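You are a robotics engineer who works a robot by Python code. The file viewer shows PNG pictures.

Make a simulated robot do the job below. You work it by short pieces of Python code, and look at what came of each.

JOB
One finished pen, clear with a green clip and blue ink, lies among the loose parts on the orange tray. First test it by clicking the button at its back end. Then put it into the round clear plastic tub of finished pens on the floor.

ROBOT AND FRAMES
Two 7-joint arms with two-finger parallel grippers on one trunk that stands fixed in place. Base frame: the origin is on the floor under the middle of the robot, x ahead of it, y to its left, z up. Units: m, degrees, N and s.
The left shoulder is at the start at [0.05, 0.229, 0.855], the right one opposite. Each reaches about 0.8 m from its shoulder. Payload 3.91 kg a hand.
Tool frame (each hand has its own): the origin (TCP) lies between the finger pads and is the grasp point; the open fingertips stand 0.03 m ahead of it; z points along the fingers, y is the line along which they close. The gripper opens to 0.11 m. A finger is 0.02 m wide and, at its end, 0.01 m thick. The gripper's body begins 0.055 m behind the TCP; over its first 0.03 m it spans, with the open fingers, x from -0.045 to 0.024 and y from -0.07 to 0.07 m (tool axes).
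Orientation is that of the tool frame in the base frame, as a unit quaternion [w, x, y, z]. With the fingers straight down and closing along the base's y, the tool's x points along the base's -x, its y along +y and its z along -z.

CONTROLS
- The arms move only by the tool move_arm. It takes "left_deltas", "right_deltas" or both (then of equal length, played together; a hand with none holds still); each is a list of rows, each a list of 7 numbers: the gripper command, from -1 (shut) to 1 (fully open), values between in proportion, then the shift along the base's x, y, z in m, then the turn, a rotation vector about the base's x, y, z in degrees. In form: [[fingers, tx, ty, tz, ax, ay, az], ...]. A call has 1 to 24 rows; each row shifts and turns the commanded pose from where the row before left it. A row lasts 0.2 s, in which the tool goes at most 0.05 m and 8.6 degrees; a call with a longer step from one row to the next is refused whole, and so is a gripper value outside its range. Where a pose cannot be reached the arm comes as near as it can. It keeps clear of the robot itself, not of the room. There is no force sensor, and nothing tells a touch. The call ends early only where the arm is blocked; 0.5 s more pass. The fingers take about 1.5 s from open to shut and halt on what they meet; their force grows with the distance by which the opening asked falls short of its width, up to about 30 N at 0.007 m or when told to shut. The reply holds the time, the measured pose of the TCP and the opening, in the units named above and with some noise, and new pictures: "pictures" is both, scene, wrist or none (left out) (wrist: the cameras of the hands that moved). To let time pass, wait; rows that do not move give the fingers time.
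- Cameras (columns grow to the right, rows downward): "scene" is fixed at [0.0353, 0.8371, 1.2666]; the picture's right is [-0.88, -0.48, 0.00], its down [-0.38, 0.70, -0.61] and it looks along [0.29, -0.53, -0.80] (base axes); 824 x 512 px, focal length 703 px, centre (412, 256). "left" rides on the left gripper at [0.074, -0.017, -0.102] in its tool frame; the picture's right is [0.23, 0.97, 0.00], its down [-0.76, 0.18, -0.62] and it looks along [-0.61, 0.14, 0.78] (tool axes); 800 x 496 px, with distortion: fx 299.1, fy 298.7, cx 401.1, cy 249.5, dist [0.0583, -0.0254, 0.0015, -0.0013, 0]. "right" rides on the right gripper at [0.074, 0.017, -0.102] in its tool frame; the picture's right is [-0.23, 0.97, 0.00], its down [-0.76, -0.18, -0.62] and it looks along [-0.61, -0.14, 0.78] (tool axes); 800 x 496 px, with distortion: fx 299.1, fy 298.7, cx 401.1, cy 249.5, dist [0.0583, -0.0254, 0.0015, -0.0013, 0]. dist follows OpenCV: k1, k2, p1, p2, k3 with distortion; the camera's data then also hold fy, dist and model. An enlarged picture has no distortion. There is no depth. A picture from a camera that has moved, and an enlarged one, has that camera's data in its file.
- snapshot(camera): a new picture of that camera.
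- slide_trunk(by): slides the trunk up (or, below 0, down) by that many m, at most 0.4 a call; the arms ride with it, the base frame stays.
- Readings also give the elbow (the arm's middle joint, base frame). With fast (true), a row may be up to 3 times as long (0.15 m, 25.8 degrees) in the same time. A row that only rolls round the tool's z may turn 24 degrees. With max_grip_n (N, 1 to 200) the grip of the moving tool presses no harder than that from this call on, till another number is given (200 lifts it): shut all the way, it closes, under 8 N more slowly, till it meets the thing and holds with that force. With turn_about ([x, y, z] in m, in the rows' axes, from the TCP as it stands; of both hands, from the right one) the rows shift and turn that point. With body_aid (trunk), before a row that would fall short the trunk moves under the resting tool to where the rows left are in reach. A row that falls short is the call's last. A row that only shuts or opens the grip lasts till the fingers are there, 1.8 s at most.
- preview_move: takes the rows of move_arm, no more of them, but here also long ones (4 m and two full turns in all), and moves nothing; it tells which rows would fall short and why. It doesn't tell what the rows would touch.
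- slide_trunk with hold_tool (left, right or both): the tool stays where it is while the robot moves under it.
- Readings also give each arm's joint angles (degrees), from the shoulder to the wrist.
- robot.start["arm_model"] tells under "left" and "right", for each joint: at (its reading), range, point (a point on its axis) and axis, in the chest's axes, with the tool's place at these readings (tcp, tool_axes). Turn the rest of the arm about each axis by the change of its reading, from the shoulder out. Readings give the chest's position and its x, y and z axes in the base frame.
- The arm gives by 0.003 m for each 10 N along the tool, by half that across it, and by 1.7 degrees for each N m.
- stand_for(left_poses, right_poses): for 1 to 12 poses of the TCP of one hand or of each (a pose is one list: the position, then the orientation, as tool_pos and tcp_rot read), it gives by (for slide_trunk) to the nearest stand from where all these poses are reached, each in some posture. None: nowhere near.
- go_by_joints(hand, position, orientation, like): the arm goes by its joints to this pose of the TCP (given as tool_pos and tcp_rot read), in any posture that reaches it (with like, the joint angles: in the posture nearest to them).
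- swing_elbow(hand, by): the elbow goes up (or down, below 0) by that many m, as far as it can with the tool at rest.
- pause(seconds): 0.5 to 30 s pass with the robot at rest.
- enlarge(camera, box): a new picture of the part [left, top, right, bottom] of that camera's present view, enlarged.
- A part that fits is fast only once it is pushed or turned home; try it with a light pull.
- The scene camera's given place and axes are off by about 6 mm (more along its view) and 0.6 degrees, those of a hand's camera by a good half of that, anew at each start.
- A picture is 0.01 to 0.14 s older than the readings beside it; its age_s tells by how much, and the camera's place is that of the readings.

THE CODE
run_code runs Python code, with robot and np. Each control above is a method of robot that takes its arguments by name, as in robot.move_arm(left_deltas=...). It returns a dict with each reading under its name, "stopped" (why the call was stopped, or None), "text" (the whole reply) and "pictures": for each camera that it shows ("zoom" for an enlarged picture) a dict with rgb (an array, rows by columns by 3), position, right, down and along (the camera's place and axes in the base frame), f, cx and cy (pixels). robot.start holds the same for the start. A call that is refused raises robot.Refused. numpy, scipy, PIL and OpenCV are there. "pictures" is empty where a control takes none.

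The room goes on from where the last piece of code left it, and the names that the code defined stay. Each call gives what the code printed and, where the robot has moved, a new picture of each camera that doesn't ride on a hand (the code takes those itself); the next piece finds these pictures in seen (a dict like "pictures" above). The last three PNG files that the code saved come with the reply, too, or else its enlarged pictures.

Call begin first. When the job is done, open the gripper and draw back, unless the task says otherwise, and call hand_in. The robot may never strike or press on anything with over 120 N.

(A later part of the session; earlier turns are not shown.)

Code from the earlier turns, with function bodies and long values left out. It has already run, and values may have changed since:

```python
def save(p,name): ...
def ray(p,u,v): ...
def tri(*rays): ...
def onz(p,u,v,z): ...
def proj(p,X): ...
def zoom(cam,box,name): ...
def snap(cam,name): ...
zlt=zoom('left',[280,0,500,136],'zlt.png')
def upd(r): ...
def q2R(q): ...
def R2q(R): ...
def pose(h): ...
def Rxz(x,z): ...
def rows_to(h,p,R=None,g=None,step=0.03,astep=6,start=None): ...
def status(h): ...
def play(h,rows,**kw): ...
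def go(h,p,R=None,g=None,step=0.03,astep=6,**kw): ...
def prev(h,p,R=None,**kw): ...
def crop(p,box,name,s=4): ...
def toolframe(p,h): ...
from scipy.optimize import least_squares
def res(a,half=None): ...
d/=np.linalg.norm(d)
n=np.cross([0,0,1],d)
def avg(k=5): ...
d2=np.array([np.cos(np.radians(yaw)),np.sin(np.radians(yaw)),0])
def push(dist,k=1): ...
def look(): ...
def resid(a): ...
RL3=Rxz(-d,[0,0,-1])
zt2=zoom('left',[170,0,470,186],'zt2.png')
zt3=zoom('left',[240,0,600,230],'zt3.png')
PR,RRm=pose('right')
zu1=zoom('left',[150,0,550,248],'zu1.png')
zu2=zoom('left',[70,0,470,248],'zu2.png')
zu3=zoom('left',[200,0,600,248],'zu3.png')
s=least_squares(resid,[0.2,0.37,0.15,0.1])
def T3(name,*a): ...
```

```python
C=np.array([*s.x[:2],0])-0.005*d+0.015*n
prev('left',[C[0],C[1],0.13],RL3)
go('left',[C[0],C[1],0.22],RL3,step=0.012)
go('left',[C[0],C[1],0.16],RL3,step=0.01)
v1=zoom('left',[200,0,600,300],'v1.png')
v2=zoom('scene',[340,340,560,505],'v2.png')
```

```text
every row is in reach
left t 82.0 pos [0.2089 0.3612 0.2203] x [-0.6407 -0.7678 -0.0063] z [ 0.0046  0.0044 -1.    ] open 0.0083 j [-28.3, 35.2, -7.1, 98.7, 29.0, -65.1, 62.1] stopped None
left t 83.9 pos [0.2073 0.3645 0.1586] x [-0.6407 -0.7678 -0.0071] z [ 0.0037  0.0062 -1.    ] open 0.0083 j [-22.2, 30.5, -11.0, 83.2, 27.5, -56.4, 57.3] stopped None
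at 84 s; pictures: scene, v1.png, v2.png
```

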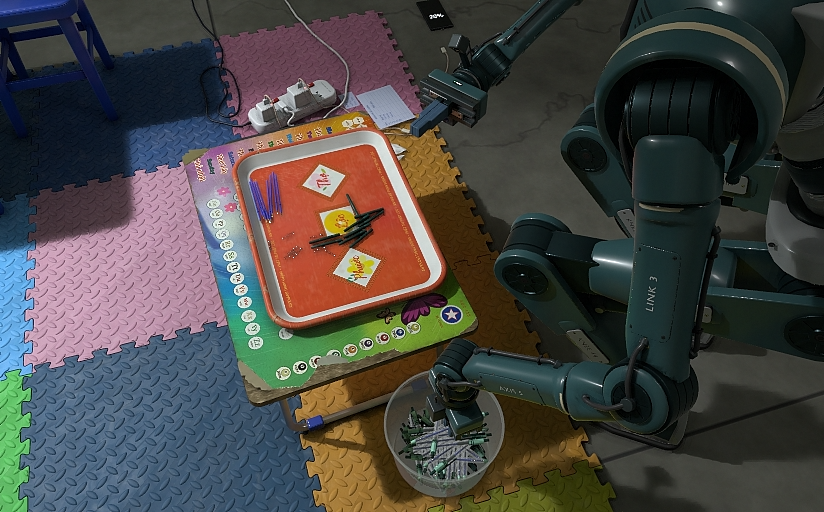

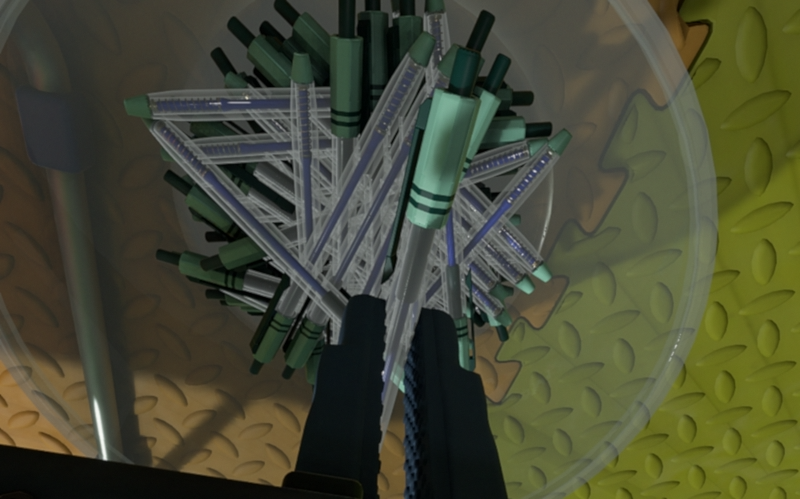

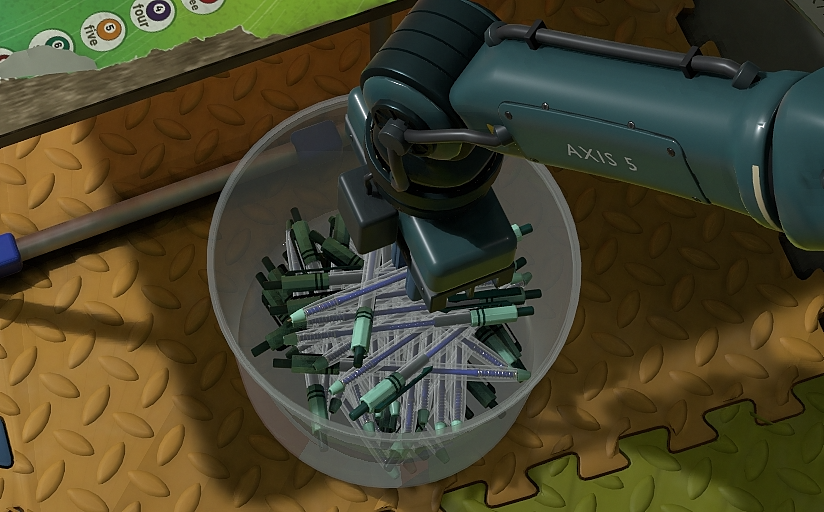

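```python
T3('B tip',(zu1,404,69),(zu3,397,32),(v1,428,34))
T3('A tip',(zu1,177,137),(zu2,213,5),(zu3,166,104),(v1,145,118))
T3('A grey',(zu1,332,297),(zu2,397,188),(zu3,315,265),(v1,322,296))
play('left',[[-1,0,0,-0.005,0,0,0]]*5)
v3=zoom('left',[200,0,600,300],'v3.png')
v4=zoom('scene',[380,380,510,480],'v4.png')
```

```text
B tip [0.1697 0.3038 0.0822] [0.0006 0.0007 0.0008] along -0.07476311181755606 across 0.007634083539609561
A tip [0.2652 0.2824 0.0614] [0.0007 0.001  0.0005 0.0008] along -0.030150673379186074 across -0.07946173787656054
A grey [0.2398 0.3591 0.0802] [0.0009 0.0001 0.0007 0.0007] along 0.012642120019683494 across -0.01090686057195741
left t 85.2 pos [0.2075 0.3632 0.1352] x [-0.642  -0.7667  0.0046] z [-0.0063 -0.0007 -1.    ] open 0.0083 j [-18.9, 28.4, -12.4, 75.9, 27.7, -53.1, 54.9] stopped None
at 85 s; pictures: scene, v3.png, v4.png
```

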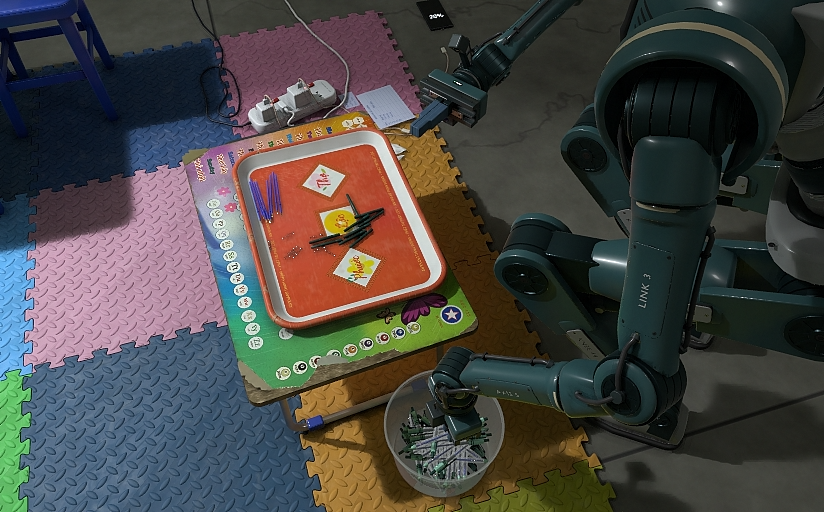

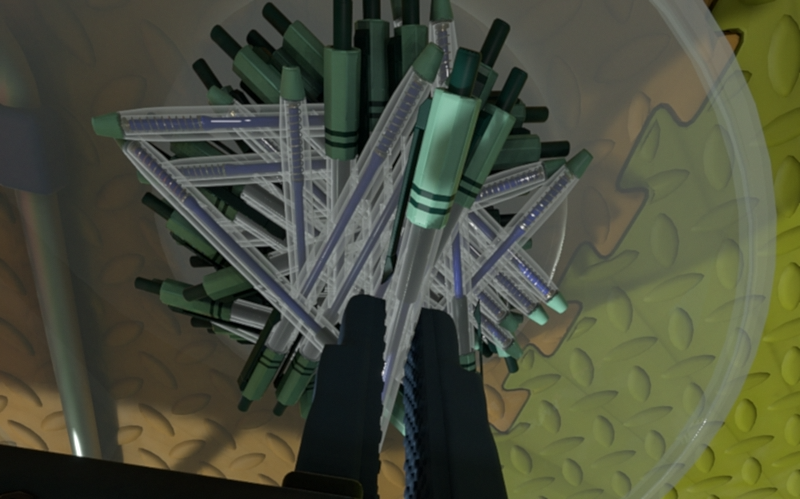

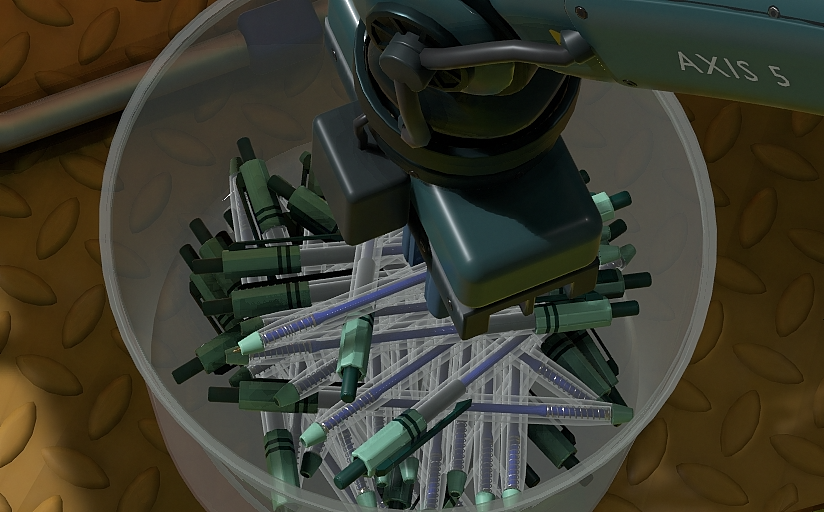

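```python
play('left',[[-1,0,0,-0.003,0,0,0]]*2)
v5=zoom('scene',[380,380,510,480],'v5.png')
play('left',[[-0.82,0,0,0,0,0,0],[-0.75,0,0,0,0,0,0],[-0.65,0,0,0,0,0,0],[-0.55,0,0,0,0,0,0]])
upd(robot.pause(seconds=1.5))
v6=zoom('left',[200,0,600,300],'v6.png')
v7=zoom('scene',[380,380,510,480],'v7.png')
```

```text
left t 86.1 pos [0.2071 0.3622 0.1288] x [-0.642  -0.7667  0.0046] z [-0.0063 -0.0007 -1.    ] open 0.0083 j [-18.2, 27.9, -12.7, 74.3, 27.6, -52.3, 54.4] stopped None
left t 87.4 pos [0.2072 0.3621 0.1288] x [-0.642  -0.7667  0.0046] z [-0.0063 -0.0007 -1.    ] open 0.0247 j [-18.2, 27.9, -12.7, 74.3, 27.6, -52.3, 54.4] stopped None
at 89 s; pictures: scene, v5.png, v6.png, v7.png
```

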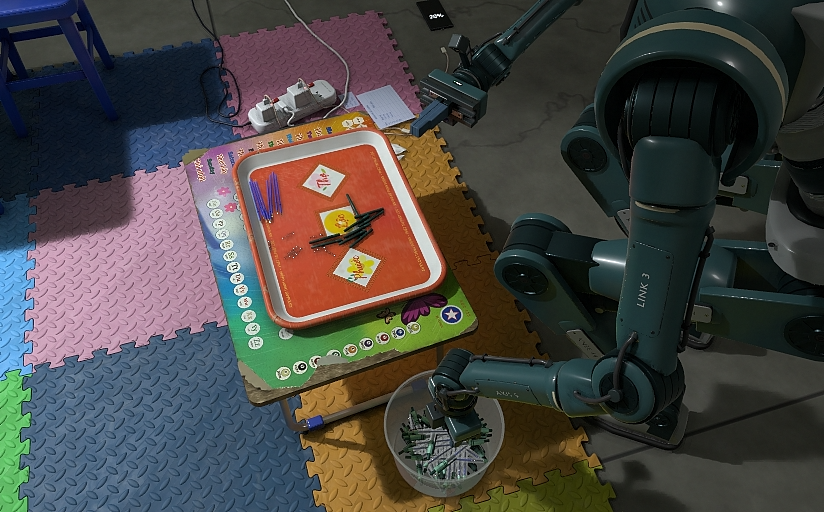

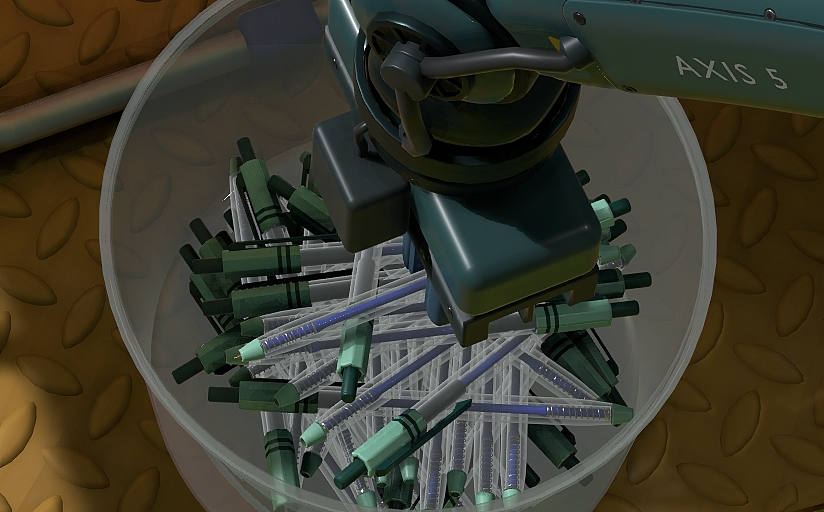

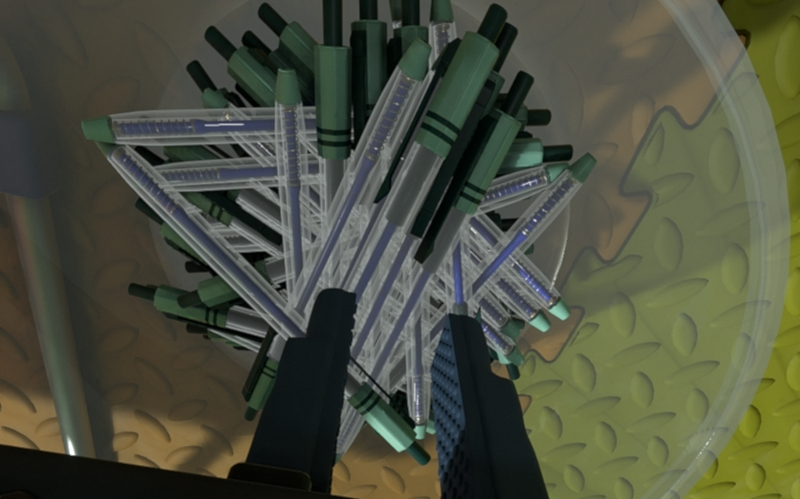

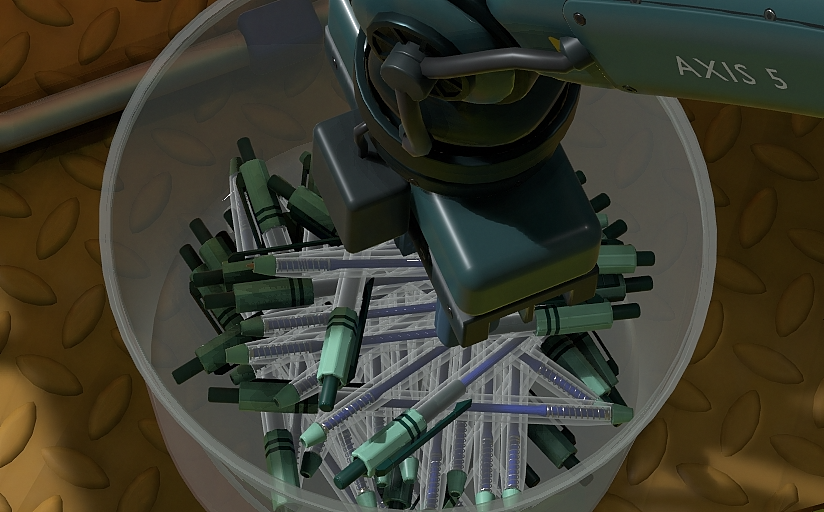

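```python
play('left',[[-0.55,0,0,0.01,0,0,0]]*4)
PL,_=pose('left')
go('left',[0.195,0.38,0.27],RL3,step=0.02)
go('left',[0.20,0.40,0.36],RL3,step=0.02)
play('left',[[1,0,0,0,0,0,0]])
play('right',[[1,0,0,0,0,0,0]])
w1=zoom('left',[230,0,530,186],'w1.png')
go('left',[0.27,0.47,0.50],RL3,step=0.025)
upd(robot.pause(seconds=2))
w2=zoom('scene',[370,360,520,505],'w2.png')
w3=zoom('scene',[200,110,480,345],'w3.png')
```

```text
left t 90.2 pos [0.2066 0.364  0.1695] x [-0.6421 -0.7667  0.0036] z [-0.0036 -0.0017 -1.    ] open 0.0247 j [-23.1, 32.1, -11.0, 86.1, 28.5, -58.2, 58.6] stopped None
left t 91.7 pos [0.1952 0.3762 0.2701] x [-0.6386 -0.7695 -0.0018] z [ 0.0018  0.0009 -1.    ] open 0.0247 j [-36.6, 40.9, -0.3, 109.6, 33.8, -68.7, 64.3] stopped None
left t 93.2 pos [0.2011 0.4011 0.3598] x [-0.6386 -0.7695 -0.0018] z [ 0.0018  0.0009 -1.    ] open 0.0247 j [-46.4, 48.8, 15.0, 122.6, 44.8, -76.5, 66.0] stopped None
left t 94.5 pos [0.2011 0.4012 0.3601] x [-0.6386 -0.7695 -0.0018] z [ 0.0018  0.0009 -1.    ] open 0.1099 j [-46.4, 48.8, 15.0, 122.6, 44.9, -76.5, 66.0] stopped None
right t 96.3 pos [0.4287 0.0448 0.4752] x [0. 0. 1.] z [0.1793 0.9838 0.    ] open 0.11 j [52.5, 31.5, -96.3, 86.5, 25.1, 29.5, -151.7] stopped None
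left t 98.1 pos [0.2696 0.4704 0.5001] x [-0.6386 -0.7695 -0.0045] z [ 0.0028  0.0035 -1.    ] open 0.1099 j [-41.4, 61.6, 38.5, 120.0, 68.5, -94.8, 60.9] stopped None
at 100 s; pictures: scene, w1.png, w2.png, w3.png
```

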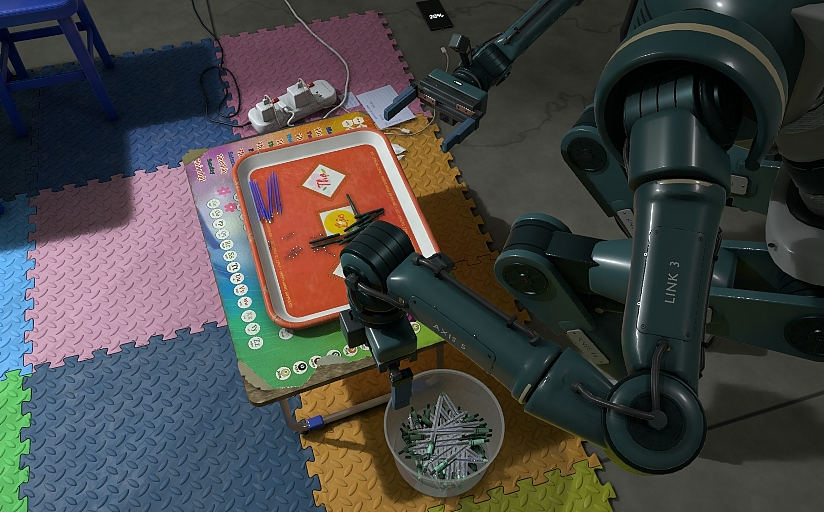

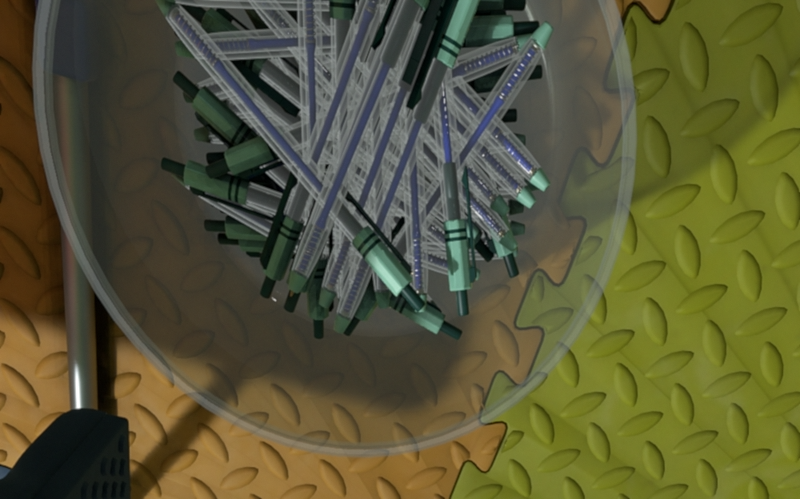

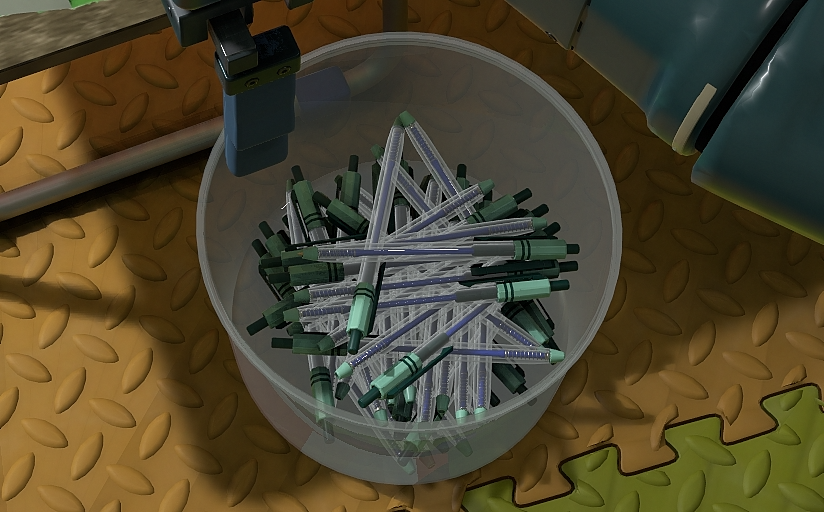

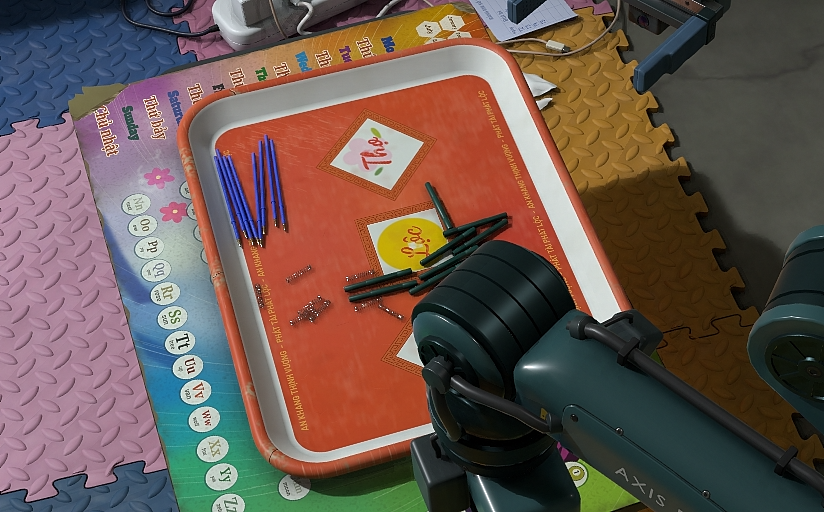

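Request:
hand_in()

```text
Handed in.
```

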